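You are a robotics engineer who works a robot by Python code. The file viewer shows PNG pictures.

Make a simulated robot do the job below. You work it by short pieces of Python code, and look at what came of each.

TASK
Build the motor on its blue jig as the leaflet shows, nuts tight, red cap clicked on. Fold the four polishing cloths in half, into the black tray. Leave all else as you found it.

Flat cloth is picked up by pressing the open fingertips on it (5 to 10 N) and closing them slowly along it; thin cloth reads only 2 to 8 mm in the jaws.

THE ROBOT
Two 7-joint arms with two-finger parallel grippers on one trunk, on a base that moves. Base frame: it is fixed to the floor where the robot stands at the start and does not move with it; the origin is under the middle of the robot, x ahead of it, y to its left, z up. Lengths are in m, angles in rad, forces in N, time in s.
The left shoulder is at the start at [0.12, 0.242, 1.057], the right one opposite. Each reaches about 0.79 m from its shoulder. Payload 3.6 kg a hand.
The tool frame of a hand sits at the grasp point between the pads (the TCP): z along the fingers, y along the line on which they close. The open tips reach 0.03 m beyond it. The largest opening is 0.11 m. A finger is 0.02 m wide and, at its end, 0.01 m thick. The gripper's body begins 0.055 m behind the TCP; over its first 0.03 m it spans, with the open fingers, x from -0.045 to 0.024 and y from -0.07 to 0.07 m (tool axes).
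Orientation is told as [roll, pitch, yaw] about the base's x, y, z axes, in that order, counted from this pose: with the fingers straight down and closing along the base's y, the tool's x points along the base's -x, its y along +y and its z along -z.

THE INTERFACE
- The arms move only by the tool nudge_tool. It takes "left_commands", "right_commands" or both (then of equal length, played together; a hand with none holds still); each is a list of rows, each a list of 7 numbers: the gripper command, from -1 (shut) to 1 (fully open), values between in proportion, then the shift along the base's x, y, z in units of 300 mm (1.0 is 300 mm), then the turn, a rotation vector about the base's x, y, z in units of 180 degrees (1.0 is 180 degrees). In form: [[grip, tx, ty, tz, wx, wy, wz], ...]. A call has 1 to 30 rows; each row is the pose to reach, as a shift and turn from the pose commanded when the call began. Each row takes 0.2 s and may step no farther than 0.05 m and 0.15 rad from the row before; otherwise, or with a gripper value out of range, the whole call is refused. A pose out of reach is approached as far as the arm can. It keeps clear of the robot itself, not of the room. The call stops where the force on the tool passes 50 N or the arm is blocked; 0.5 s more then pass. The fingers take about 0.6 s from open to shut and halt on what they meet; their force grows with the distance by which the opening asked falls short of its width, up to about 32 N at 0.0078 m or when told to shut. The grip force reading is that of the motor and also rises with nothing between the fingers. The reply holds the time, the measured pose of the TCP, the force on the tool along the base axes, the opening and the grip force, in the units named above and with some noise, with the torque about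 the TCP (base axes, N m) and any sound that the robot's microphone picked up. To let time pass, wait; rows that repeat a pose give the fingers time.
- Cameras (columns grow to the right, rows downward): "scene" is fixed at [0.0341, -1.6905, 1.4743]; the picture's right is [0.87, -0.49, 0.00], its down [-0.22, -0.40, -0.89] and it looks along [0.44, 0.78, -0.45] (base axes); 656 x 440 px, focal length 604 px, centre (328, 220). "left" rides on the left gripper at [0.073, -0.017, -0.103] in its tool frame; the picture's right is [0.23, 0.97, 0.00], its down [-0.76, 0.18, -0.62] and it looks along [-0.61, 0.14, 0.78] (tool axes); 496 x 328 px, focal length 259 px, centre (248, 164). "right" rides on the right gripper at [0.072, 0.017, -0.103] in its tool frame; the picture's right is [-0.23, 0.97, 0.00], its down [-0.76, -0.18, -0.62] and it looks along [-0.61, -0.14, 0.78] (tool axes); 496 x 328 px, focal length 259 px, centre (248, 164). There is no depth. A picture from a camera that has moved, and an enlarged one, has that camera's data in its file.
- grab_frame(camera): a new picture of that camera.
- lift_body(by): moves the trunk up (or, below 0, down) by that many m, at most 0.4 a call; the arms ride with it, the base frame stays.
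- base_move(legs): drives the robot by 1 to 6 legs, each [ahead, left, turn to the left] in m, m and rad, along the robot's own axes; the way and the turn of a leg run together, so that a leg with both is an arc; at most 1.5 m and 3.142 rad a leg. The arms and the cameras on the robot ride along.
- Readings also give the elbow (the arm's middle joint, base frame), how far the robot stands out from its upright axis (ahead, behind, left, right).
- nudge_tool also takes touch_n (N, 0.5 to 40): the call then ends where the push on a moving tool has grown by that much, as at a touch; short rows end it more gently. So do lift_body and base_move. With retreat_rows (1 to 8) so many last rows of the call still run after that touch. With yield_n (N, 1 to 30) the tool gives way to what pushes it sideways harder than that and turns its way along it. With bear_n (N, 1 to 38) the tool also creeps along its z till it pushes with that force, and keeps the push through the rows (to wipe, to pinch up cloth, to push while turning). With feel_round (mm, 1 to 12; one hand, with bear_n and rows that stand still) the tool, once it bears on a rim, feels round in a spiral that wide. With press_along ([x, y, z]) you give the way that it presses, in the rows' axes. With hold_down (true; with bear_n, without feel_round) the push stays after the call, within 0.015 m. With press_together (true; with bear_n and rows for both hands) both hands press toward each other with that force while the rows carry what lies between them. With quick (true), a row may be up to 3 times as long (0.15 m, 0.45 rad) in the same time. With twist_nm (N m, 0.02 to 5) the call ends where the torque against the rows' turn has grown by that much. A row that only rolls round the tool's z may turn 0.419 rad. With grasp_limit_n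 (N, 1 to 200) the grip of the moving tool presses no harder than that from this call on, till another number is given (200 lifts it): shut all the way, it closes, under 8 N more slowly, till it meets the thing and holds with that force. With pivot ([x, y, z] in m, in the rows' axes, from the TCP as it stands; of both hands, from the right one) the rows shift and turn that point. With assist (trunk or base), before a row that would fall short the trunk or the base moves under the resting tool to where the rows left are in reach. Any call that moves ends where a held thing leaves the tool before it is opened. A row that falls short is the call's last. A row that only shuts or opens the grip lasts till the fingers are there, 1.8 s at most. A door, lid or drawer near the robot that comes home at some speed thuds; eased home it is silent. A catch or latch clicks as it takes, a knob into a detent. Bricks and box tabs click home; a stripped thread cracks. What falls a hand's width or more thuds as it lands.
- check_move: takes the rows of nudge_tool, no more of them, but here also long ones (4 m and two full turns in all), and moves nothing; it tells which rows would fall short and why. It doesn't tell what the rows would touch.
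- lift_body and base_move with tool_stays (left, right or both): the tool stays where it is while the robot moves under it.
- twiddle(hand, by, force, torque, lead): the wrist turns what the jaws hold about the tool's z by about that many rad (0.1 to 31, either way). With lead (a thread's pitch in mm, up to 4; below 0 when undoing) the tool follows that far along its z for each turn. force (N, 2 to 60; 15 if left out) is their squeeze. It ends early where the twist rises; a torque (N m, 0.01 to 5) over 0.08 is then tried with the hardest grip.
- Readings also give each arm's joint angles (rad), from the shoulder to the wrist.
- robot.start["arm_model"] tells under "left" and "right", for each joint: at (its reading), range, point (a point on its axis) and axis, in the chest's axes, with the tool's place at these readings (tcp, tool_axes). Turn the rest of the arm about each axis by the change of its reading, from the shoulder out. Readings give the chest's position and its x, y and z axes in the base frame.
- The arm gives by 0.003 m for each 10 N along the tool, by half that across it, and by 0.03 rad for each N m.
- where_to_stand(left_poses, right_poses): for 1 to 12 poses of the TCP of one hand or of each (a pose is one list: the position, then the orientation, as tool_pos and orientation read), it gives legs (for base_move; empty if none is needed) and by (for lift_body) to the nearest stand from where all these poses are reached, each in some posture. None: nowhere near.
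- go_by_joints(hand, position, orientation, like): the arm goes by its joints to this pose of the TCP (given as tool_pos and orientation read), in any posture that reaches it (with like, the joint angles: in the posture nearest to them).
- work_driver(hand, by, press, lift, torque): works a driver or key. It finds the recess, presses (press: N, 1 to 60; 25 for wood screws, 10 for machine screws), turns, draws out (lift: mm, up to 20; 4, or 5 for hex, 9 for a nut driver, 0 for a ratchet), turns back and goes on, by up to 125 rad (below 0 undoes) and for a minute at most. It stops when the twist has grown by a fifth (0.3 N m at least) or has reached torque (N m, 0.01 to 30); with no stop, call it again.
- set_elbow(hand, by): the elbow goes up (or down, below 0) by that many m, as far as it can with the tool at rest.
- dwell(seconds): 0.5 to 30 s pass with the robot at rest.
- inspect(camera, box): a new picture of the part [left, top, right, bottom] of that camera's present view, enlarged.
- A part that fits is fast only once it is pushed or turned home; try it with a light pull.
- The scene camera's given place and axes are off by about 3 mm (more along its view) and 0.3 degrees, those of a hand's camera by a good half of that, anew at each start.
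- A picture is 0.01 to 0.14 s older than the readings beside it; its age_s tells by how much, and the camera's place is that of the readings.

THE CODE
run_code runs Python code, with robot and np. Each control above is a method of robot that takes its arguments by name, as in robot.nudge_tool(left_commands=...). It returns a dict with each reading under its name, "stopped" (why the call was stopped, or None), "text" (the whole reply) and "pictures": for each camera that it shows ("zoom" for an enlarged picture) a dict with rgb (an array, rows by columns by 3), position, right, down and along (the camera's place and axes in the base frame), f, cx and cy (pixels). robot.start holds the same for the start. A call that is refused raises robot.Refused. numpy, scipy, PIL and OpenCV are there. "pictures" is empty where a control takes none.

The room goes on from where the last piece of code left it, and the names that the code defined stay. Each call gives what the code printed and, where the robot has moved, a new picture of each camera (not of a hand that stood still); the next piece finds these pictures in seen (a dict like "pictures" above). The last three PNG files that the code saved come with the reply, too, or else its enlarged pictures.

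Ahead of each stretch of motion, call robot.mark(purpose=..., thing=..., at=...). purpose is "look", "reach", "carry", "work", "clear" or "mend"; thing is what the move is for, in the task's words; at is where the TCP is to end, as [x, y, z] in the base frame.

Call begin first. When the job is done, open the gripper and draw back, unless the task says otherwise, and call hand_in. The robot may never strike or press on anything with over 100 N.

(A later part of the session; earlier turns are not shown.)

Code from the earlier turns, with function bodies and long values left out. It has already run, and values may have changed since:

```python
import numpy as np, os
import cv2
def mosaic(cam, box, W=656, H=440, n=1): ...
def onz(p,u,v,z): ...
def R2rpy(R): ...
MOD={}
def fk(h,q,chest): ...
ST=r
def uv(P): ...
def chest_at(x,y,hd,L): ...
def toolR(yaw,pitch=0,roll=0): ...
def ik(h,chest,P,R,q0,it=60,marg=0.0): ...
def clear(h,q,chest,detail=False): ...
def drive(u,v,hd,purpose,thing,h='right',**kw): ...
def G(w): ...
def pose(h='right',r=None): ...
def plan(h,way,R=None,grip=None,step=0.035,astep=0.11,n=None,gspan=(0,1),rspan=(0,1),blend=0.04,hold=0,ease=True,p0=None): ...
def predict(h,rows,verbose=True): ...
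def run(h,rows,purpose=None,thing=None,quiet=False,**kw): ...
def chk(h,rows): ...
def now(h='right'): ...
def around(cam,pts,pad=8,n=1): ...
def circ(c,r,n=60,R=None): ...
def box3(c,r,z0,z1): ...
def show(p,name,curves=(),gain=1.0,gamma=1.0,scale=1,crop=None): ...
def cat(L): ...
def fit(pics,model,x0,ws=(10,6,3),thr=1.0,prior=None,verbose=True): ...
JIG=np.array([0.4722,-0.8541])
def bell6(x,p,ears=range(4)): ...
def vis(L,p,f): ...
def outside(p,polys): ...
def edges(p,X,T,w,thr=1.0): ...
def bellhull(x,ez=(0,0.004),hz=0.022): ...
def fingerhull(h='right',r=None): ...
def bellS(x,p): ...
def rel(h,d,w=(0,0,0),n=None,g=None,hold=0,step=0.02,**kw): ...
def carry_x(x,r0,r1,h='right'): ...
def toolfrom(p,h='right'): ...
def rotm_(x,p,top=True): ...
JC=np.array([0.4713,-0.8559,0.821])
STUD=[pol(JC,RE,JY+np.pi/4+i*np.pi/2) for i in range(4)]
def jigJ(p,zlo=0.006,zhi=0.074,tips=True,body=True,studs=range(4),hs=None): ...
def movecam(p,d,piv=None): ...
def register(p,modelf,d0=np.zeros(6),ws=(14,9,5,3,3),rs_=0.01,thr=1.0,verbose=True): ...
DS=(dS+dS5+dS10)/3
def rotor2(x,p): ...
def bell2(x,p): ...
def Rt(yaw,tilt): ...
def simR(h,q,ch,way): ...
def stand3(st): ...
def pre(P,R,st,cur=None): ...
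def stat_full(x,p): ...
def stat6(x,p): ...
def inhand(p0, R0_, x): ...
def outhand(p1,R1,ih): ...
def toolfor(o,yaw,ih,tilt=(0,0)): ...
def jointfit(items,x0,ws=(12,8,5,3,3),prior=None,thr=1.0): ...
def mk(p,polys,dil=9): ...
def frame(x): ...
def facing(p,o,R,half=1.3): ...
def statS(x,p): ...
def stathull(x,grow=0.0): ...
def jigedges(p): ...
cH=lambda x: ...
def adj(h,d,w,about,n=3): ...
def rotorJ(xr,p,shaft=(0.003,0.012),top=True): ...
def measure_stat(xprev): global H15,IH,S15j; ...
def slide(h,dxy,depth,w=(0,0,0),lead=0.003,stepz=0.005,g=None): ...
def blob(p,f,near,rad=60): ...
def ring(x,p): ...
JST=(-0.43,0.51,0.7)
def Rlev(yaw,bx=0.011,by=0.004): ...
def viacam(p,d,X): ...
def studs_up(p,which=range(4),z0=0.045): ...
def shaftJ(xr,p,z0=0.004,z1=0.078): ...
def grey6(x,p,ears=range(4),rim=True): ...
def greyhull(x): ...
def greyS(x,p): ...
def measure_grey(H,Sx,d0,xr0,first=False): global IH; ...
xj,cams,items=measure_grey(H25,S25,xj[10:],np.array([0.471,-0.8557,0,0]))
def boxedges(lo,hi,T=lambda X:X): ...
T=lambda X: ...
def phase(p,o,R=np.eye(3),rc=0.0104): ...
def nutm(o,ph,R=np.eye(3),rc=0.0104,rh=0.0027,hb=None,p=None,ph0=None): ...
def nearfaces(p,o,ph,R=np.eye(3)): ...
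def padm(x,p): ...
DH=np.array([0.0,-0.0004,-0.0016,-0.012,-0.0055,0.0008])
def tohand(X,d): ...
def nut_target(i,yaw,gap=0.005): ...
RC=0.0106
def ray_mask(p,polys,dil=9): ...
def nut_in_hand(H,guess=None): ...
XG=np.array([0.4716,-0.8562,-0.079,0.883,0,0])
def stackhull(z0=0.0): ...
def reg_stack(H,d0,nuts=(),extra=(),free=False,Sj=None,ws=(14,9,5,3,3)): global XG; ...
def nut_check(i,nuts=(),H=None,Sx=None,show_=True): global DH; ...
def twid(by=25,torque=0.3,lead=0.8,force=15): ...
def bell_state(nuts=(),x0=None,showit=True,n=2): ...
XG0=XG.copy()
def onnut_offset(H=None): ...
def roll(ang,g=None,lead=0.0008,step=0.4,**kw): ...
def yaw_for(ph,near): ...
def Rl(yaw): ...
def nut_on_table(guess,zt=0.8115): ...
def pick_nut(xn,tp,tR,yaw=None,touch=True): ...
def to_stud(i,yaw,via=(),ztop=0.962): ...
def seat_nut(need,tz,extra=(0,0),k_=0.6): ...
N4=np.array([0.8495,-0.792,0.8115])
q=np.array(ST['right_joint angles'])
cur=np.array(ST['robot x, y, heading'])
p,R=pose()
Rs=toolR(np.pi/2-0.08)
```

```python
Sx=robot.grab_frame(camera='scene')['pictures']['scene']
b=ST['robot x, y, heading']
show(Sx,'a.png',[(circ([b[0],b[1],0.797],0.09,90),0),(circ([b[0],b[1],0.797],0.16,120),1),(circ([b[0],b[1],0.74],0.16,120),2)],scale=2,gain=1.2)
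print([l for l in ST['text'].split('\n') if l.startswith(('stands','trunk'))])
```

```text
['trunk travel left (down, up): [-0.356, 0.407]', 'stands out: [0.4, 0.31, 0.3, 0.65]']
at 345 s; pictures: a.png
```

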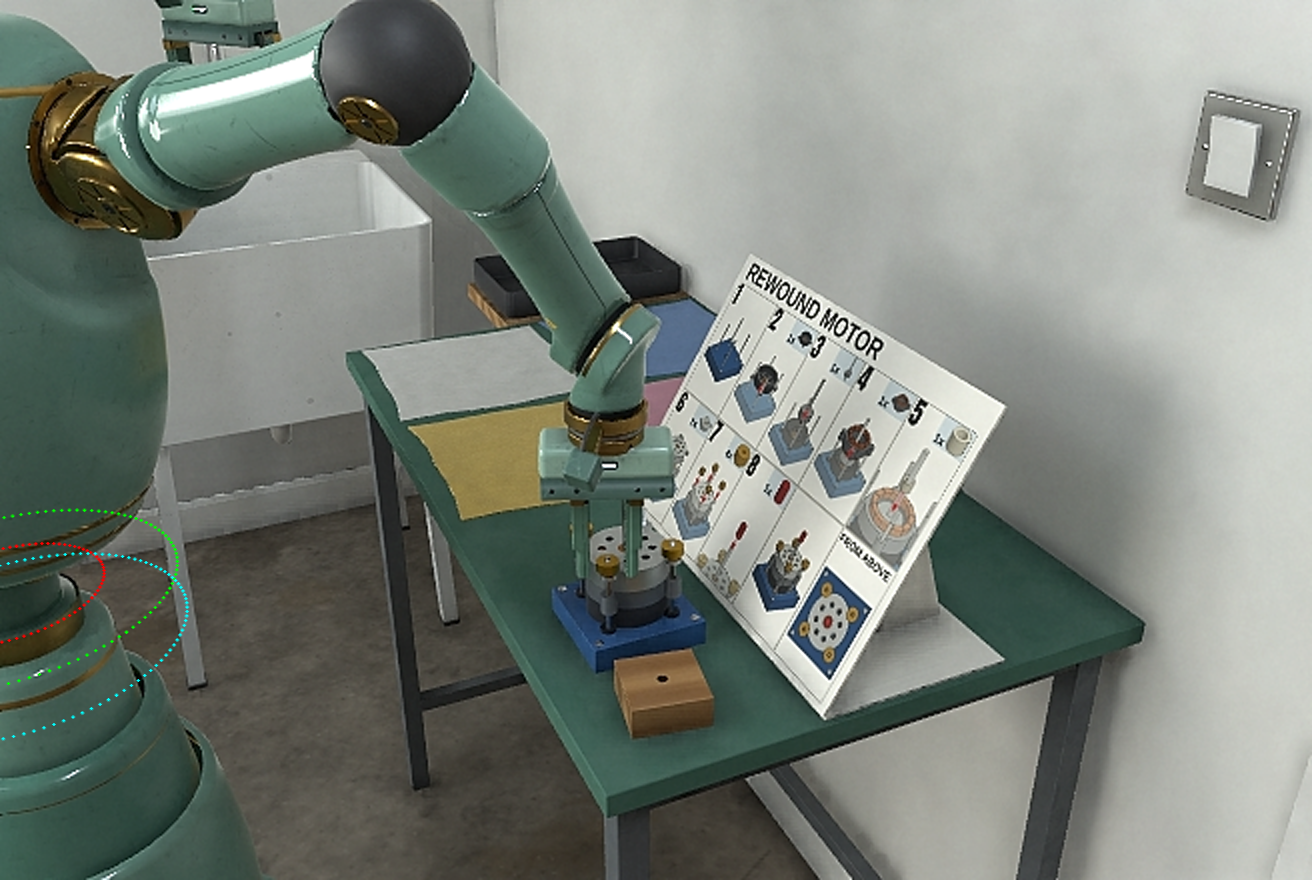

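```python
st4=(-0.16,0.45,0.97)
p,R=pose()
Pp,Rp=pre([N4[0],N4[1],1.13],Rs,st4)
rows=plan('right',[[p[0],p[1],1.0],Pp],Rp,grip=G(0.032),rspan=(0.35,1),blend=0.03,step=0.04)
print(len(rows)); predict('right',rows)
if chk('right',rows):
    run('right',rows,'clear','nut')
    drive(*st4,'reach','nut'); now()
```

```text
8
pred q [ 0.61  2.29 -0.93  1.82  2.54 -1.41 -0.57] True end (np.float64(0.184), 'body', np.float64(0.342), 'body') arm 0.293 worst 0.140 elbow [-0.13  0.12  1.41]
check: every row is in reach
t 347.1 stopped None | pos [ 0.5072 -0.867   1.1306] uv [0.1403 0.1918 1.1306] ori [0.007 0.004 1.225] F [-0.1, 0.0, -0.2] M [0.01, -0.01, -0.01] w 0.0308 gf 0.1
   q [ 0.585  2.295 -0.927  1.81   2.555 -1.401 -0.578] elbow [-0.125  0.127  1.416] chest [-0.0046 -0.4805  1.2424] base [-0.0389, -0.5054, 0.626]
    ["right joints allow a turn about the tool's z of: [3.84, -3.491]"]
t 349.5 stopped None | pos [ 0.8511 -0.7986  1.1297] uv [0.4777 0.2875 1.1297] ori [0.002 0.004 1.485] F [0.0, -0.1, 0.0] M [0.02, -0.01, 0.0] w 0.0308 gf 0.1
   q [ 0.588  2.299 -0.93   1.817  2.548 -1.393 -0.576] elbow [0.237 0.157 1.417] chest [ 0.2576 -0.5576  1.2424] base [0.2313, -0.5828, 0.881]
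   wanted [ 0.2285 -0.5857  0.89  ]
clear (np.float64(0.128), 'body', np.float64(0.003), 'body') arm 0.041
at 350 s; pictures: scene, right, left
```

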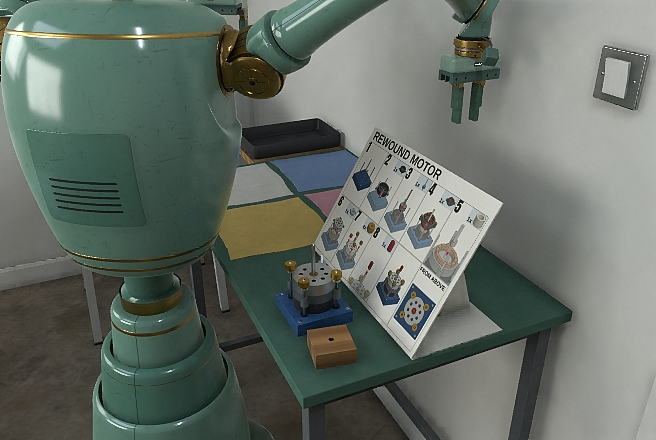

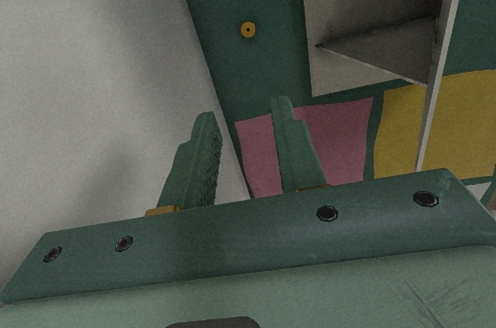

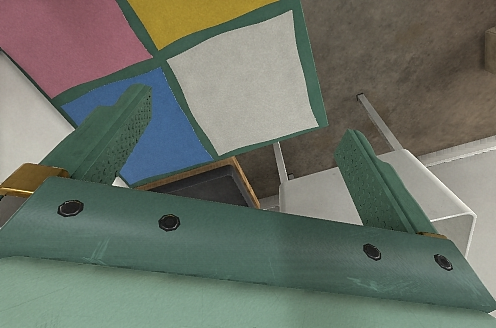

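```python
A=around('right',box3(N4,0.02,0.8,0.815),n=1)
im=A['rgb'].astype(float); y=((im[...,0]>1.8*im[...,2])&(im[...,0]>1.12*im[...,1])&(im[...,0]>50)).astype(np.uint8)
hull=np.zeros_like(y); n,lab,stt,cen=cv2.connectedComponentsWithStats(y); i=1+stt[1:,4].argmax(); cv2.fillConvexPoly(hull,cv2.convexHull(np.argwhere(lab==i)[:,::-1].astype(np.int32)),1)
c=np.argwhere(hull).mean(0)[::-1]+.5; N4b=onz(A,c[0],c[1],0.808); print(N4b,uv(N4b))
ML4=mosaic('left',[0,0,340,220],n=1); MS4=mosaic('scene',[210,105,385,275],n=2)
show(ML4,'a.png',scale=0.6,gain=1.1); show(MS4,'b.png',gain=1.3,gamma=0.8)
print(ML4['rgb'].shape,MS4['rgb'].shape)
```

```text
[ 0.8524 -0.7906  0.808 ] [0.4783 0.2956 0.808 ]
(1320, 2040, 3) (1020, 1050, 3)
at 350 s; pictures: a.png, b.png
```

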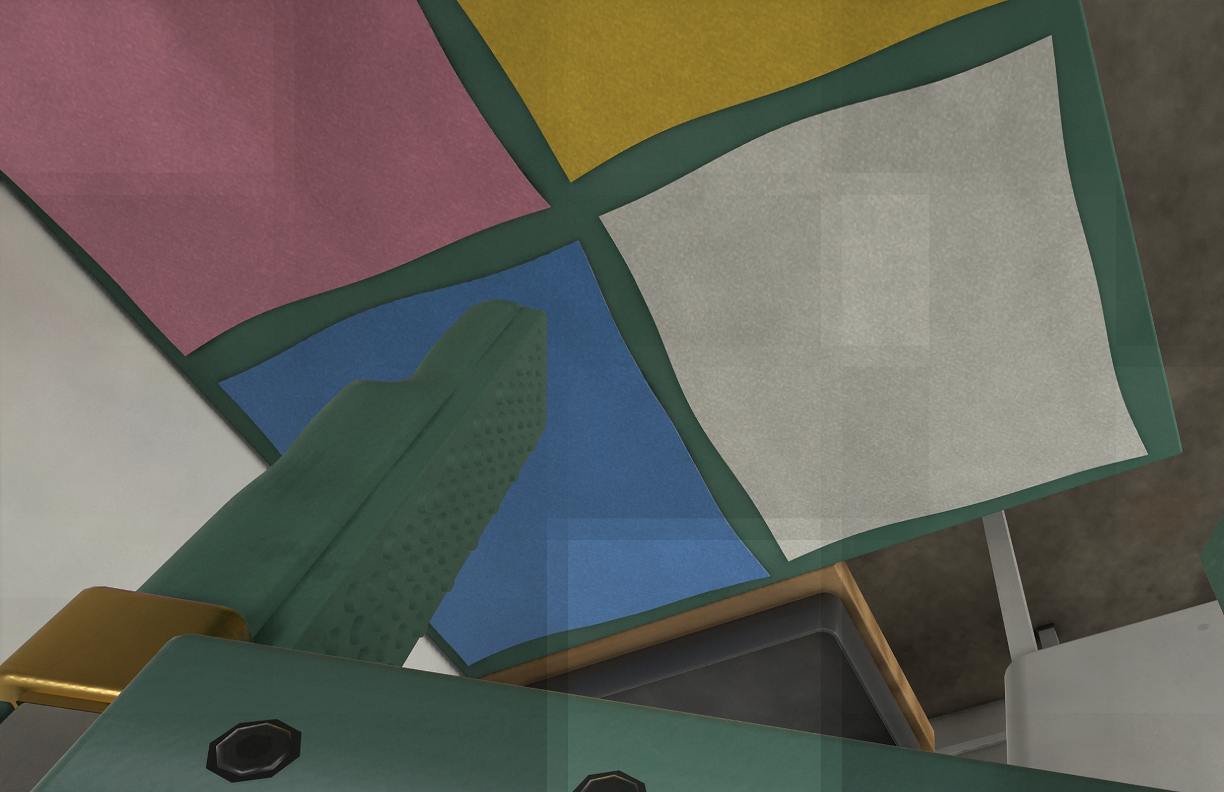

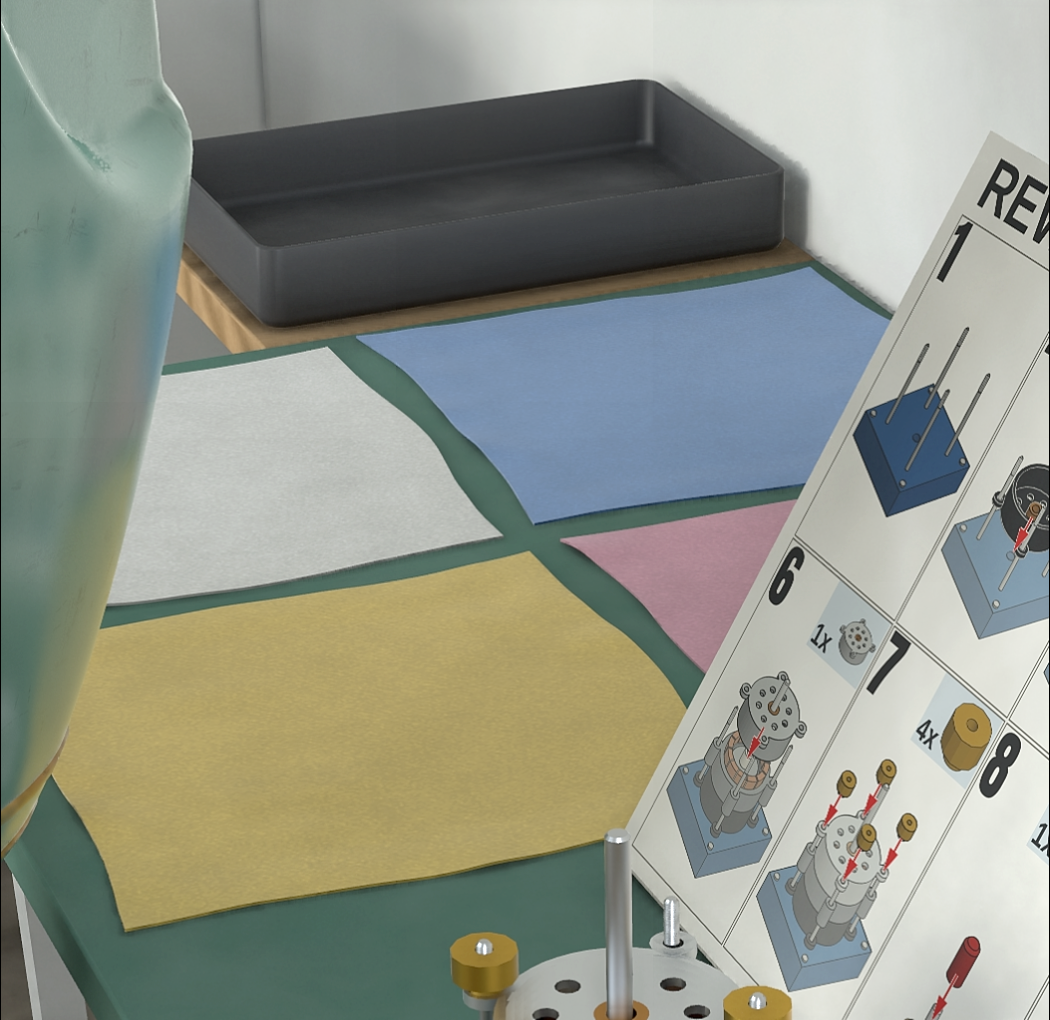

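```python
rows=plan('right',[[N4b[0]-0.001,N4b[1]+0.001,0.866]],Rs,step=0.035)
predict('right',rows)
if chk('right',rows):
    run('right',rows,'reach','nut'); now()
    xn,tp,tR=nut_on_table([N4b[0],N4b[1],0.81]); print(xn,uv(xn[:3]))
```

```text
pred q [ 0.5   1.77 -1.27  1.67  1.94 -0.81 -0.53] True end (np.float64(0.05), 'body', np.float64(0.003), 'body') arm 0.042 worst 0.002 elbow [0.33 0.18 1.27]
check: every row is in reach
t 351.9 stopped None | pos [ 0.851  -0.7898  0.8661] uv [0.4768 0.2963 0.8661] ori [-0.002 -0.003  1.492] F [-0.3, -0.1, 0.0] M [0.02, -0.05, 0.0] w 0.0308 gf 0.0
   q [ 0.483  1.768 -1.265  1.674  1.944 -0.799 -0.536] elbow [0.328 0.177 1.275] chest [ 0.2568 -0.5572  1.2424] base [0.2313, -0.5828, 0.881]
    ["right joints allow a turn about the tool's z of: [4.363, -2.443]"]
clear (np.float64(0.049), 'body', np.float64(0.004), 'body') arm 0.043
fit [ 0.8522 -0.7918  0.8116  0.1288] n 104 inl 104 med 0.18
[ 0.8522 -0.7918  0.8116  0.1288] [0.4782 0.2944 0.8116]
at 352 s; pictures: scene, right, a.png
```

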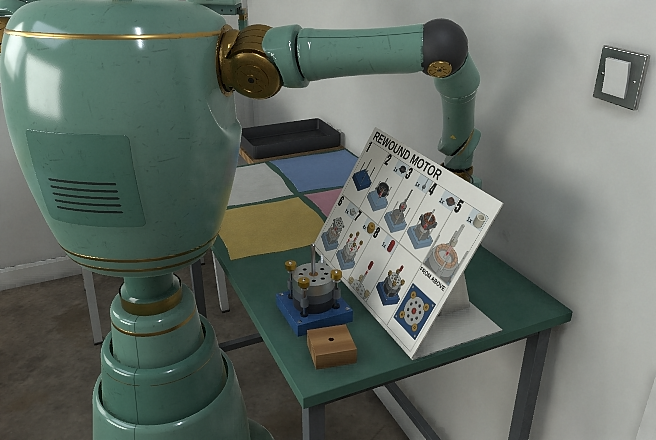

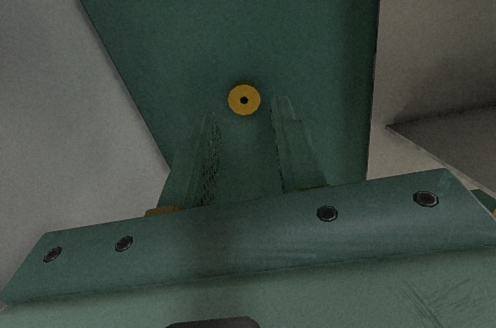

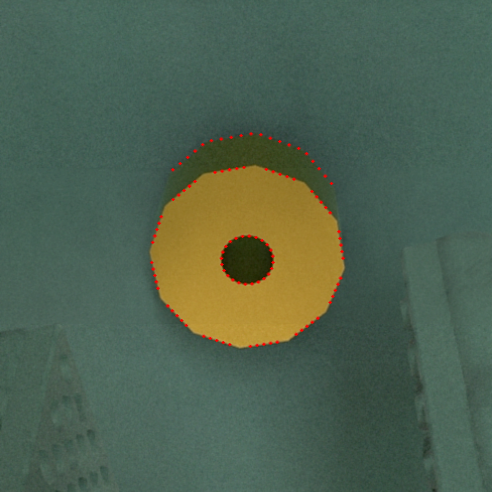

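```python
print(yaw_for(xn[3],np.pi/2-0.08))
ok=pick_nut(xn,tp,tR,yaw=np.pi/2-0.08); print(ok)
```

```text
1.4377565184281218
d [ 0.0006 -0.0007 -0.0315] w [-0.0038  0.0024 -0.0545]
t 353.7 stopped None | pos [ 0.8512 -0.7897  0.8345] uv [0.477  0.2964 0.8345] ori [0.004 0.004 1.438] F [-0.2, 0.2, 0.0] M [-0.02, -0.03, 0.0] w 0.0308 gf 0.0
   q [ 0.459  1.684 -1.276  1.599  1.909 -0.768 -0.49 ] elbow [0.335 0.184 1.251] chest [ 0.2568 -0.5572  1.2424] base [0.2313, -0.5828, 0.881]
    ["right joints allow a turn about the tool's z of: [3.491, -2.443]"]
t 354.2 stopped None | pos [ 0.8511 -0.7907  0.835 ] uv [0.477  0.2954 0.835 ] ori [0.004 0.004 1.438] F [-0.4, 0.0, 0.2] M [0.01, -0.05, 0.0] w 0.0186 gf 32.2
   q [ 0.459  1.686 -1.278  1.599  1.913 -0.768 -0.494] elbow [0.335 0.184 1.251] chest [ 0.2568 -0.5572  1.2424] base [0.2313, -0.5828, 0.881]
    ["right joints allow a turn about the tool's z of: [3.491, -2.443]"]
True
at 354 s; pictures: scene, right
```

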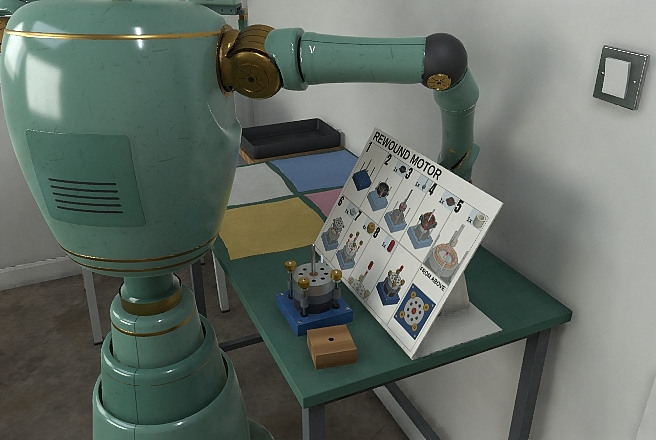

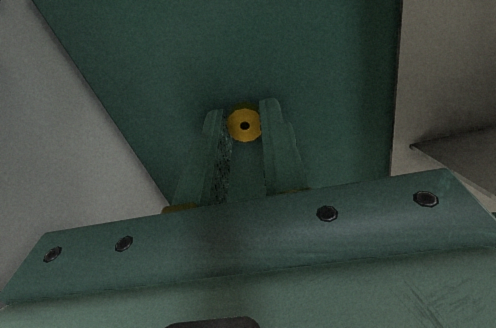

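```python
rows=rel('right',[-0.002,0,0.29],step=0.04); predict('right',rows)
if chk('right',rows):
    run('right',rows,'carry','nut')
    drive(*JST,'carry','nut')
    Pt,Rtg=nut_target(0,0.1); p,R=pose()
    rows=plan('right',[[Pt[0],Pt[1],1.0],Pt],Rtg,rspan=(0.0,0.8),blend=0.04,step=0.028,astep=0.145); print(len(rows)); predict('right',rows)
    if chk('right',rows): run('right',rows,'carry','nut')
    need,tz,xh=nut_check(0,nuts=(1,2,3))
```

```text
pred q [ 0.58  2.29 -0.92  1.83  2.53 -1.38 -0.5 ] True end (np.float64(0.123), 'body', np.float64(0.005), 'body') arm 0.044 worst 0.003 elbow [0.24 0.16 1.41]
check: every row is in reach
t 356.5 stopped None | pos [ 0.8499 -0.7906  1.1251] uv [0.4758 0.2954 1.1251] ori [0.004 0.005 1.441] F [-0.2, 0.1, -0.3] M [-0.01, -0.03, -0.01] w 0.0186 gf 32.0
   q [ 0.585  2.281 -0.916  1.831  2.531 -1.389 -0.501] elbow [0.241 0.157 1.414] chest [ 0.2568 -0.5573  1.2425] base [0.2313, -0.5828, 0.881]
    ["right joints allow a turn about the tool's z of: [3.84, -3.491]"]
t 358.9 stopped None | pos [ 0.5115 -0.8622  1.124 ] uv [0.1442 0.197  1.124 ] ori [0.005 0.006 1.185] F [0.1, 0.2, -0.2] M [-0.01, -0.01, -0.01] w 0.0186 gf 32.2
   q [ 0.583  2.281 -0.915  1.833  2.531 -1.388 -0.499] elbow [-0.118  0.122  1.414] chest [-0.002  -0.4864  1.2423] base [-0.0341, -0.509, 0.622]
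   wanted [-0.0359 -0.5043  0.62  ]
11
pred q [ 0.02  2.06 -0.87  1.89  2.17 -0.67  0.56] True end (np.float64(0.122), 'box', np.float64(0.369), 'box') arm 0.180 worst 0.122 elbow [-0.02  0.16  1.37]
check: every row is in reach
t 361.4 stopped None | pos [ 0.5059 -0.8257  0.9429] uv [0.1357 0.2329 0.9429] ori [0.007 0.    0.103] F [-0.3, -0.1, -0.3] M [0.02, -0.03, 0.0] w 0.0186 gf 32.1
   q [ 0.021  2.065 -0.867  1.888  2.173 -0.677  0.564] elbow [-0.021  0.161  1.367] chest [-0.0037 -0.4865  1.2422] base [-0.0342, -0.509, 0.622]
    ["right joints allow a turn about the tool's z of: [2.967, -3.84]"]
fit [ 0.001  -0.0009  0.0236  0.7794 -0.0088] n 72 inl 69 med 0.17
parts [(93, 92, 0.16), (197, 164, 0.45), (0, 0, None), (115, 112, 0.25)]
cam [ 0.0003  0.0002 -0.0011 -0.0127 -0.0029  0.0031] bell [ 0.4715 -0.8566 -0.0805  0.8836 -0.0043  0.0011]
nut in tool [ 0.001  -0.0009  0.0236  0.7794 -0.0088] need [ 0.0011 -0.0014 -0.0059] nut axis [-0.0112  0.0048  0.9999] tool z [ 0.0025 -0.0057 -1.    ]
at 361 s; pictures: scene, right, left, a.png, b.png
```

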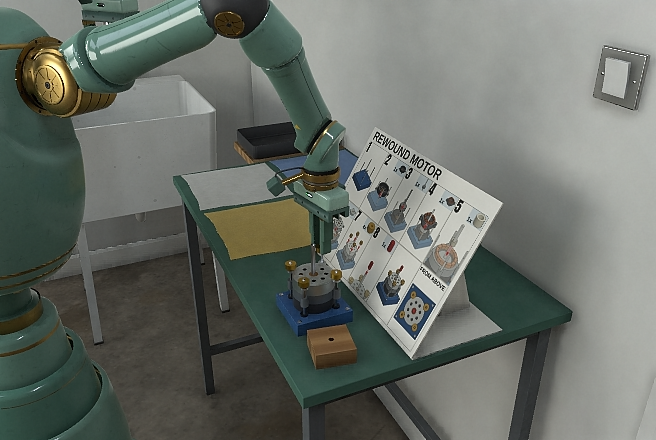

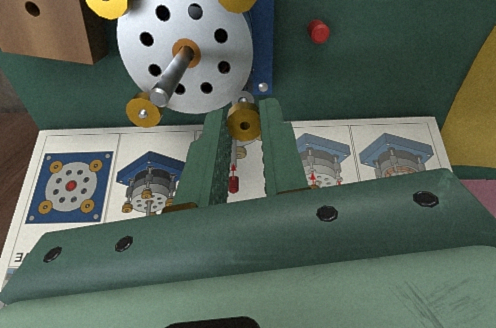

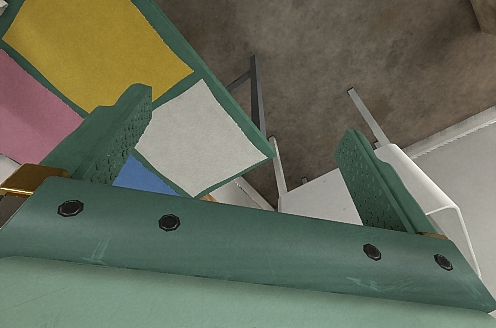

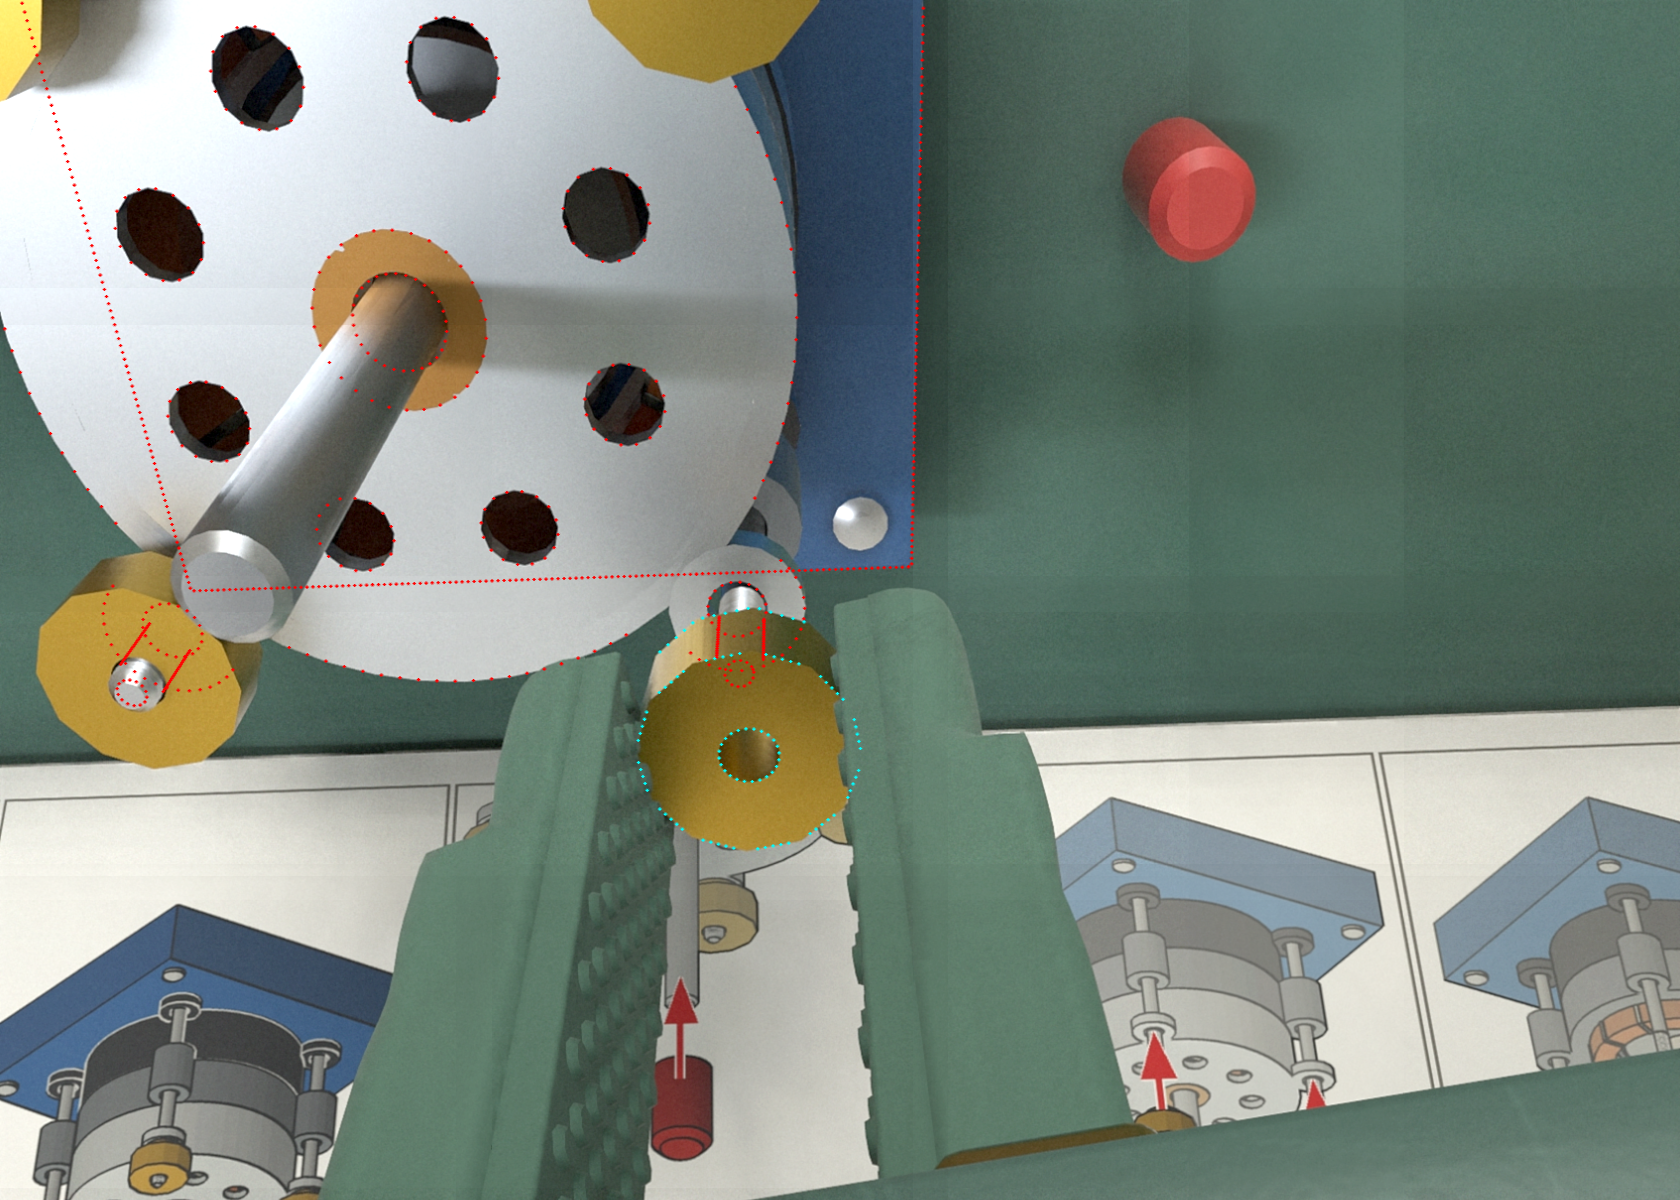

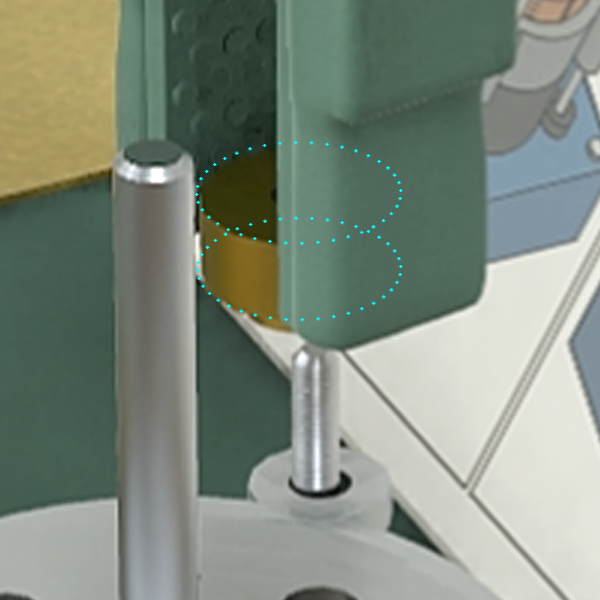

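```python
Hc=mosaic('right',[120,0,400,200],n=1); Hc['cam']='H'; DHc=DH.copy()
past=seat_nut(need,tz,extra=(-0.0002,0.0003))
```

```text
t 363.5 stopped stopped in row 8 (right hand): the force on the tool changed by as much as was asked; the commanded pose now lies on the row's line, as far along as the tool got | pos [ 0.5068 -0.8272  0.9251] uv [0.1367 0.2315 0.9251] ori [ 0.012 -0.005  0.101] F [1.4, -1.3, -1.2] M [-0.03, -0.06, -0.02] w 0.0186 gf 31.8
   q [-0.005  2.018 -0.86   1.862  2.126 -0.649  0.574] elbow [-0.016  0.158  1.353] chest [-0.0034 -0.4866  1.2422] base [-0.0342, -0.509, 0.622]
    ["right joints allow a turn about the tool's z of: [3.142, -3.84]", "stopped in row 8 (right hand): the force on the tool changed by as much as was asked; the commanded pose now lies on the row's line, as far along as the tool got"]
past tip 0.0119
at 364 s; pictures: scene, right, 1129_zoom.png, 1130_zoom.png, 1131_zoom.png
```

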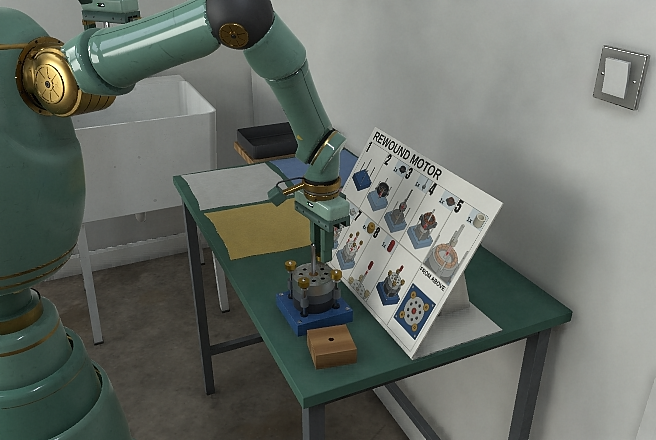

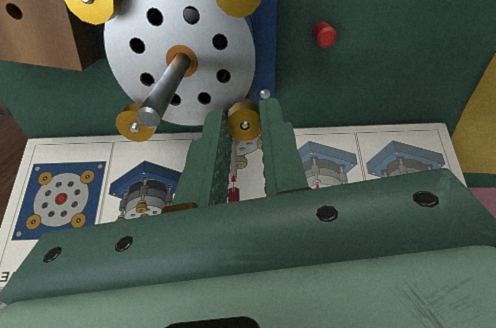

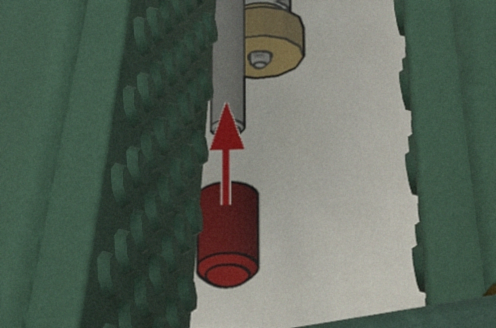

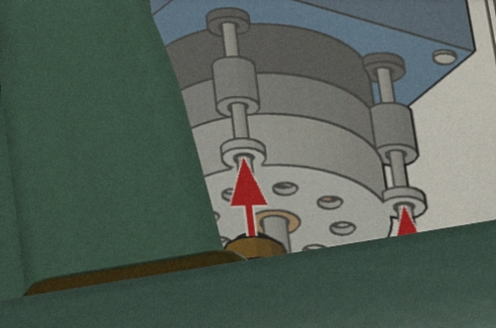

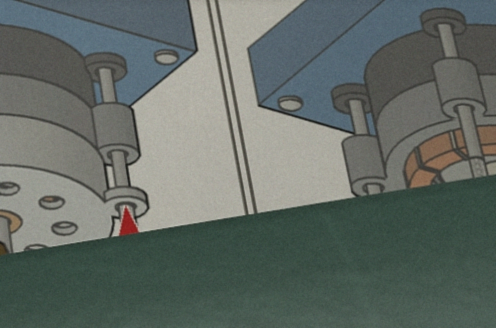

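```python
r=twid(31)
xb=bell_state((0,1,2,3),XG0)
```

```text
t 427.8 stopped None | pos [ 0.5075 -0.827   0.9222] uv [0.1374 0.2317 0.9222] ori [ 0.012  0.016 -0.468] F [-0.3, -0.1, 0.1] M [0.02, -0.04, -0.01] w 0.0301 gf 0.1
   q [ 0.098  1.962 -0.901  1.841  2.091 -0.74   1.189] elbow [-0.022  0.145  1.339] chest [-0.0037 -0.4868  1.2427] base [-0.0342, -0.509, 0.622]
    ['fingers rolled: 26.704', 'strokes: 11']
fit [ 0.4717 -0.8563 -0.0779  0.8833 -0.0032  0.0019] n 111 inl 109 med 0.23
ear heights over level seat, mm (BL,FL,FR,BR): [-0.25 -0.15  0.06 -0.04]
at 428 s; pictures: scene, right, b.png
```

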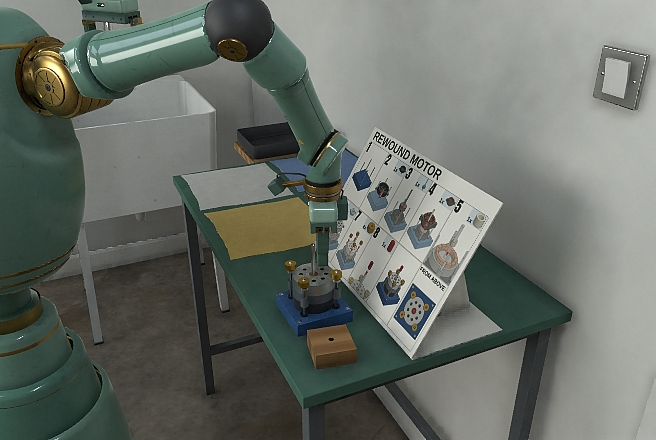

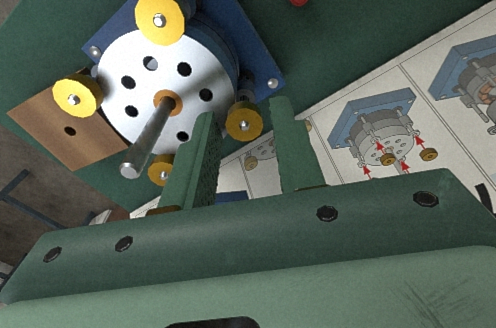

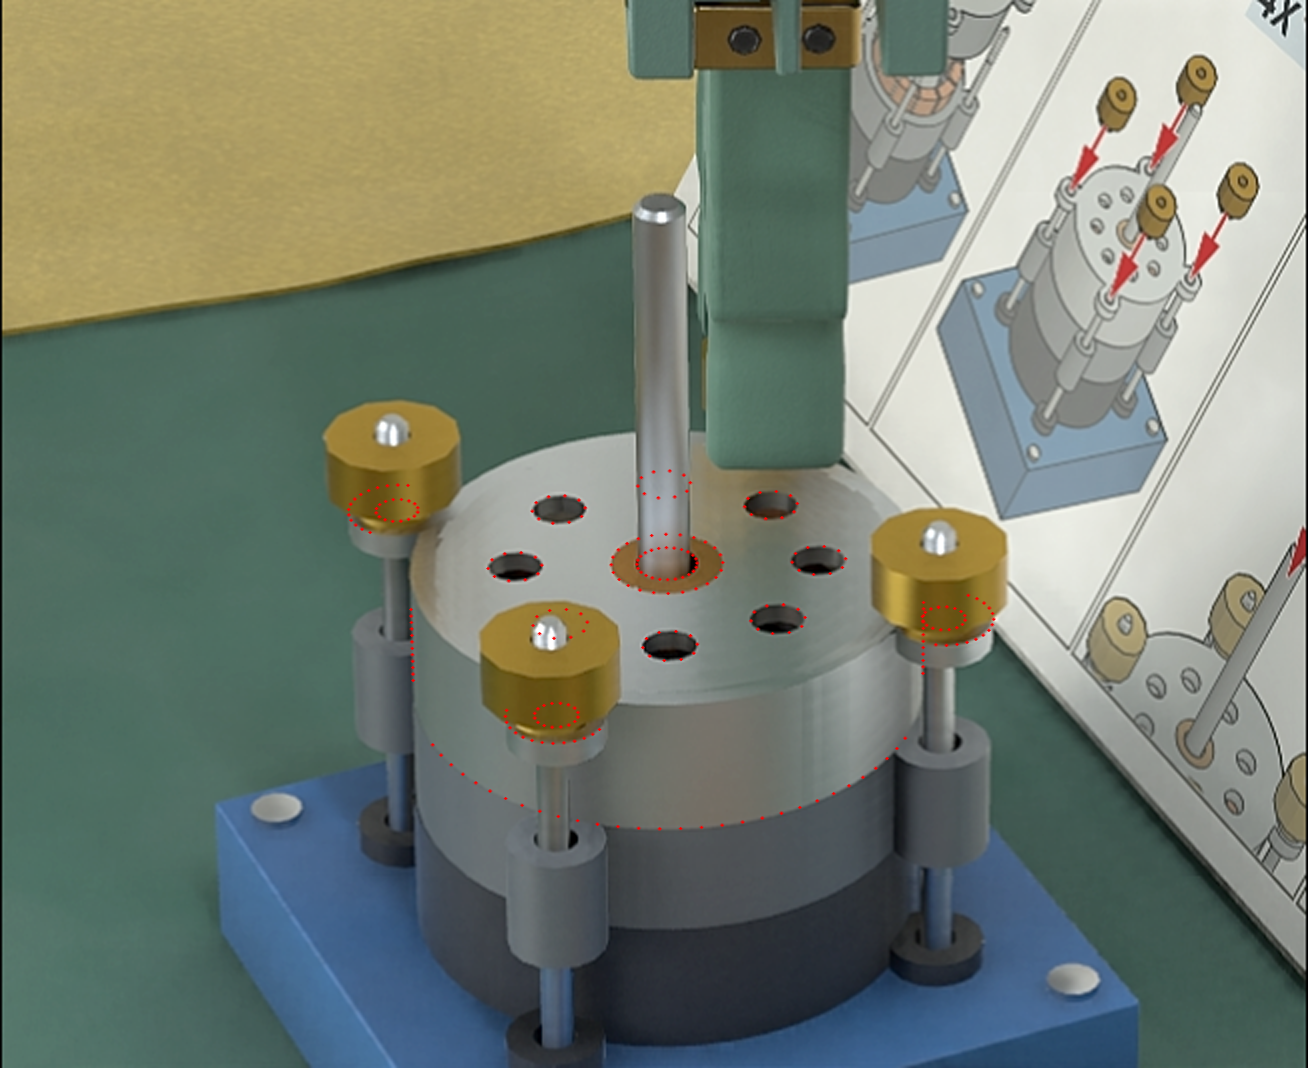

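```python
r=twid(8)
```

```text
t 444.4 stopped it turns too hard, or the strokes slip, at about 0.27 N m | pos [ 0.5075 -0.826   0.9227] uv [0.1373 0.2327 0.9227] ori [0.023 0.    0.328] F [-0.3, -0.1, 0.0] M [0.01, -0.04, -0.01] w 0.0308 gf 0.0
   q [ 0.274  1.92  -1.002  1.843  2.033 -0.829  0.452] elbow [-0.032  0.131  1.326] chest [-0.0036 -0.4866  1.2427] base [-0.0342, -0.509, 0.622]
    ['fingers rolled: 2.147', 'strokes: 4', 'stopped: it turns too hard, or the strokes slip, at about 0.27 N m']
at 444 s; pictures: scene, right
```

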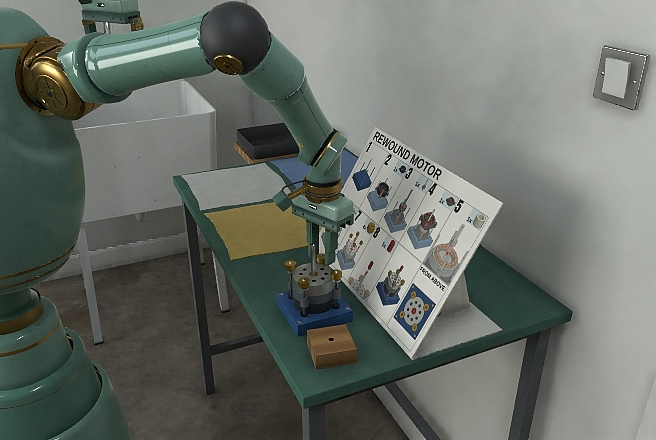

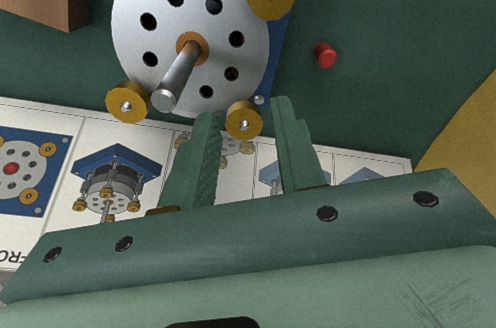

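```python
H=mosaic('right',[90,0,360,170],n=1); H['cam']='H'; Sx=around('scene',box3(JIG,0.07,0.85,0.96),n=2); Sx['cam']='S'; Sj=movecam(Sx,DS)
xj,cams=reg_stack(H,DH,(0,1,2,3),free=True,Sj=Sj); DH=xj[:6].copy(); Hj=cams[0]
tpJ,tRJ=toolfrom(Hj); print('tool in J',tpJ,R2rpy(tRJ))
def nutJ(i,pics,x0=None):
    o=np.r_[STUD[i][:2],0.8962]; P=[]
    for p_ in pics:
        q_=dict(p_); q_['mask']=None; P.append(q_)
    ph=phase(P[0],o,rc=RC)
    return fit(P,lambda x,p:nutm(x[:3],x[3],rc=RC,rh=0.0028)[:12],np.r_[o,ph],ws=(8,5,3,3),prior=lambda x:(x[:2]-STUD[i][:2])/0.0003)
Hm=dict(Hj); Hm['mask']=None
NX={i:nutJ(i,[Hm]) for i in (0,3)}
NS={i:nutJ(i,[Sj]) for i in (1,2,3)}
show(Hj,'a.png',[cat(nutm(x[:3],x[3],rc=RC)[:12])[0] for x in NX.values()],gain=1.2,gamma=0.8)
show(Sj,'b.png',[cat(nutm(x[:3],x[3],rc=RC)[:12])[0] for x in NS.values()],gain=1.2,gamma=0.8,scale=2)
```

```text
Traceback (most recent call last):
  File "code105", line 2, in <module>
    xj,cams=reg_stack(H,DH,(0,1,2,3),free=True,Sj=Sj); DH=xj[:6].copy(); Hj=cams[0]
            ~~~~~~~~~^^^^^^^^^^^^^^^^^^^^^^^^^^^^^^^^
  File "code78", line 28, in reg_stack
    xj,cams=jointfit(items,np.r_[d0,XG],ws=ws,prior=lambda x:np.r_[(x[3:6]-d0[3:6])/0.004,(x[6:12]-xg0)/sg])
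            ~~~~~~~~^^^^^^^^^^^^^^^^^^^^^^^^^^^^^^^^^^^^^^^^^^^^^^^^^^^^^^^^^^^^^^^^^^^^^^^^^^^^^^^^^^^^^^^^
  File "code52", line 11, in jointfit
    q=camof(it,x); D.append(edges(q,*cat(it[2](x,q)),w,thr))
                                     ~~~^^^^^^^^^^^^
  File "code22", line 27, in cat
    def cat(L): return np.vstack([l[0] for l in L]),np.vstack([l[1] for l in L])
                       ~~~~~~~~~^^^^^^^^^^^^^^^^^^^
ValueError: need at least one array to concatenate
at 444 s; pictures: 1164_zoom.png, 1165_zoom.png, 1166_zoom.png
```

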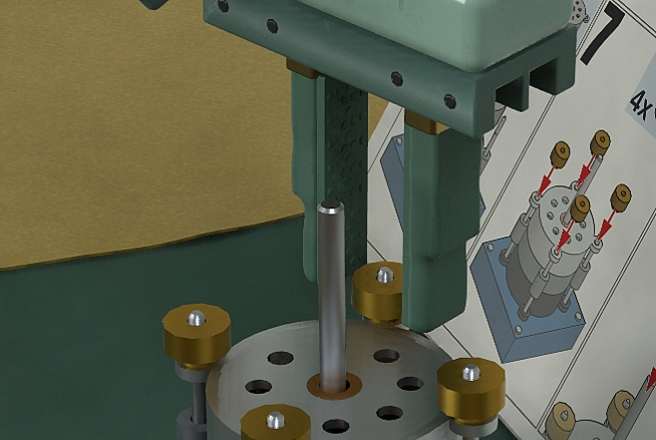

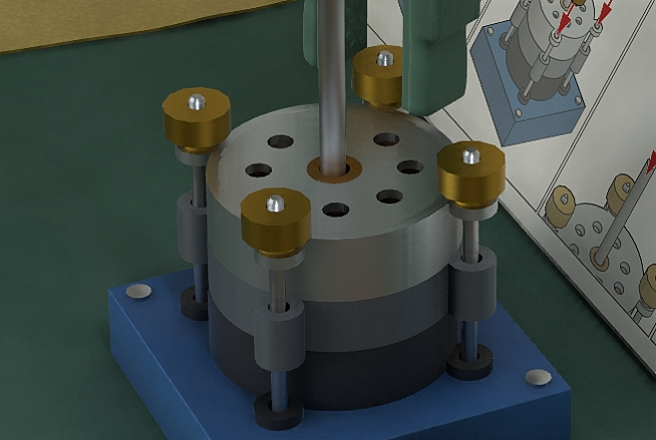

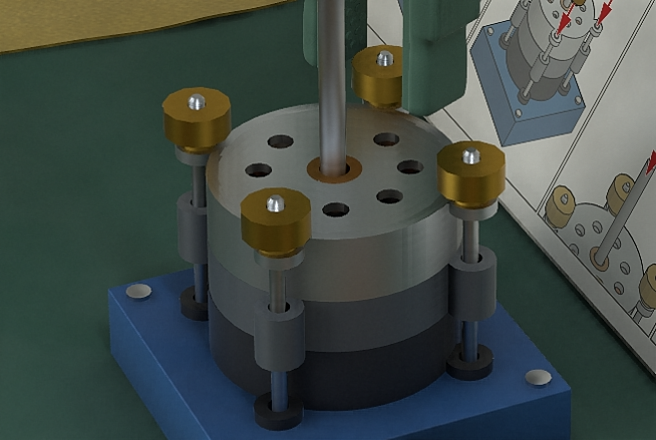

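```python
def reg2(H,d0,Sj=None,extra=(),ws=(14,9,5,3,3)):
    fh=fingerhull()+list(extra); toH=lambda P:np.array([tohand(X,d0) for X in P])
    nh=[toH(box3(STUD[i],0.011,0.883,0.90)) for i in range(4)]
    mE=mk(H,[toH(b) for b in stackhull()]+fh+nh); mG=mk(H,fh+nh+[toH(box3(JC,0.0045,0.883,0.947))])
    c=lambda x:x[:6]
    items=[(H,c,lambda x,p:jigedges(p),mE),(H,c,lambda x,p:grey6(XG,p),mG)]
    xj,cams=jointfit(items,d0,ws=ws,prior=lambda x:(x[3:6]-d0[3:6])/0.004); print('cam',xj)
    return xj,cams[0]
DH,Hj=reg2(H,DH)
tpJ,tRJ=toolfrom(Hj); print('tool in J',tpJ,R2rpy(tRJ))
def nutJ(i,p_,m=None):
    o=np.r_[STUD[i][:2],0.8962]; q_=dict(p_); q_['mask']=m
    ph=phase(q_,o,rc=RC)
    return fit(q_,lambda x,p:nutm(x[:3],x[3],rc=RC,rh=0.0028)[:12],np.r_[o,ph],ws=(8,5,3,3),prior=lambda x:(x[:2]-STUD[i][:2])/0.0001)
NX={i:nutJ(i,Hj) for i in (0,3)}
NS={i:nutJ(i,Sj,mk(Sj,fingerhull()[:2],3) if i==0 else None) for i in (0,1,2,3)}
show(Hj,'a.png',[cat(nutm(x[:3],x[3],rc=RC)[:12])[0] for x in NX.values()],gain=1.2,gamma=0.8)
show(Sj,'b.png',[cat(nutm(x[:3],x[3],rc=RC)[:12])[0] for x in NS.values()],gain=1.2,gamma=0.8,scale=2)
print('nut0 in tool',tRJ.T@(NX[0][:3]-tpJ))
```

```text
parts [(81, 81, 0.08), (161, 137, 0.39)]
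cam [-0.0005 -0.0001 -0.0015 -0.0111 -0.0027  0.0015]
tool in J [ 0.5061 -0.8256  0.9211] [0.0116 0.0011 0.3313]
fit [ 0.5054 -0.827   0.8966  0.083 ] n 62 inl 62 med 0.16
fit [ 0.5001 -0.8901  0.8968  0.3099] n 59 inl 55 med 0.22
fit [ 0.5055 -0.827   0.8964  0.1095] n 39 inl 36 med 0.13
fit [ 0.4424 -0.8217  0.8965  0.4402] n 62 inl 62 med 0.04
fit [ 0.4371 -0.8848  0.8966  0.3432] n 62 inl 60 med 0.14
fit [ 0.5    -0.8901  0.8967 -0.0861] n 61 inl 57 med 0.21
nut0 in tool [ 0.0011 -0.0014  0.0245]
at 444 s; pictures: a.png, b.png
```

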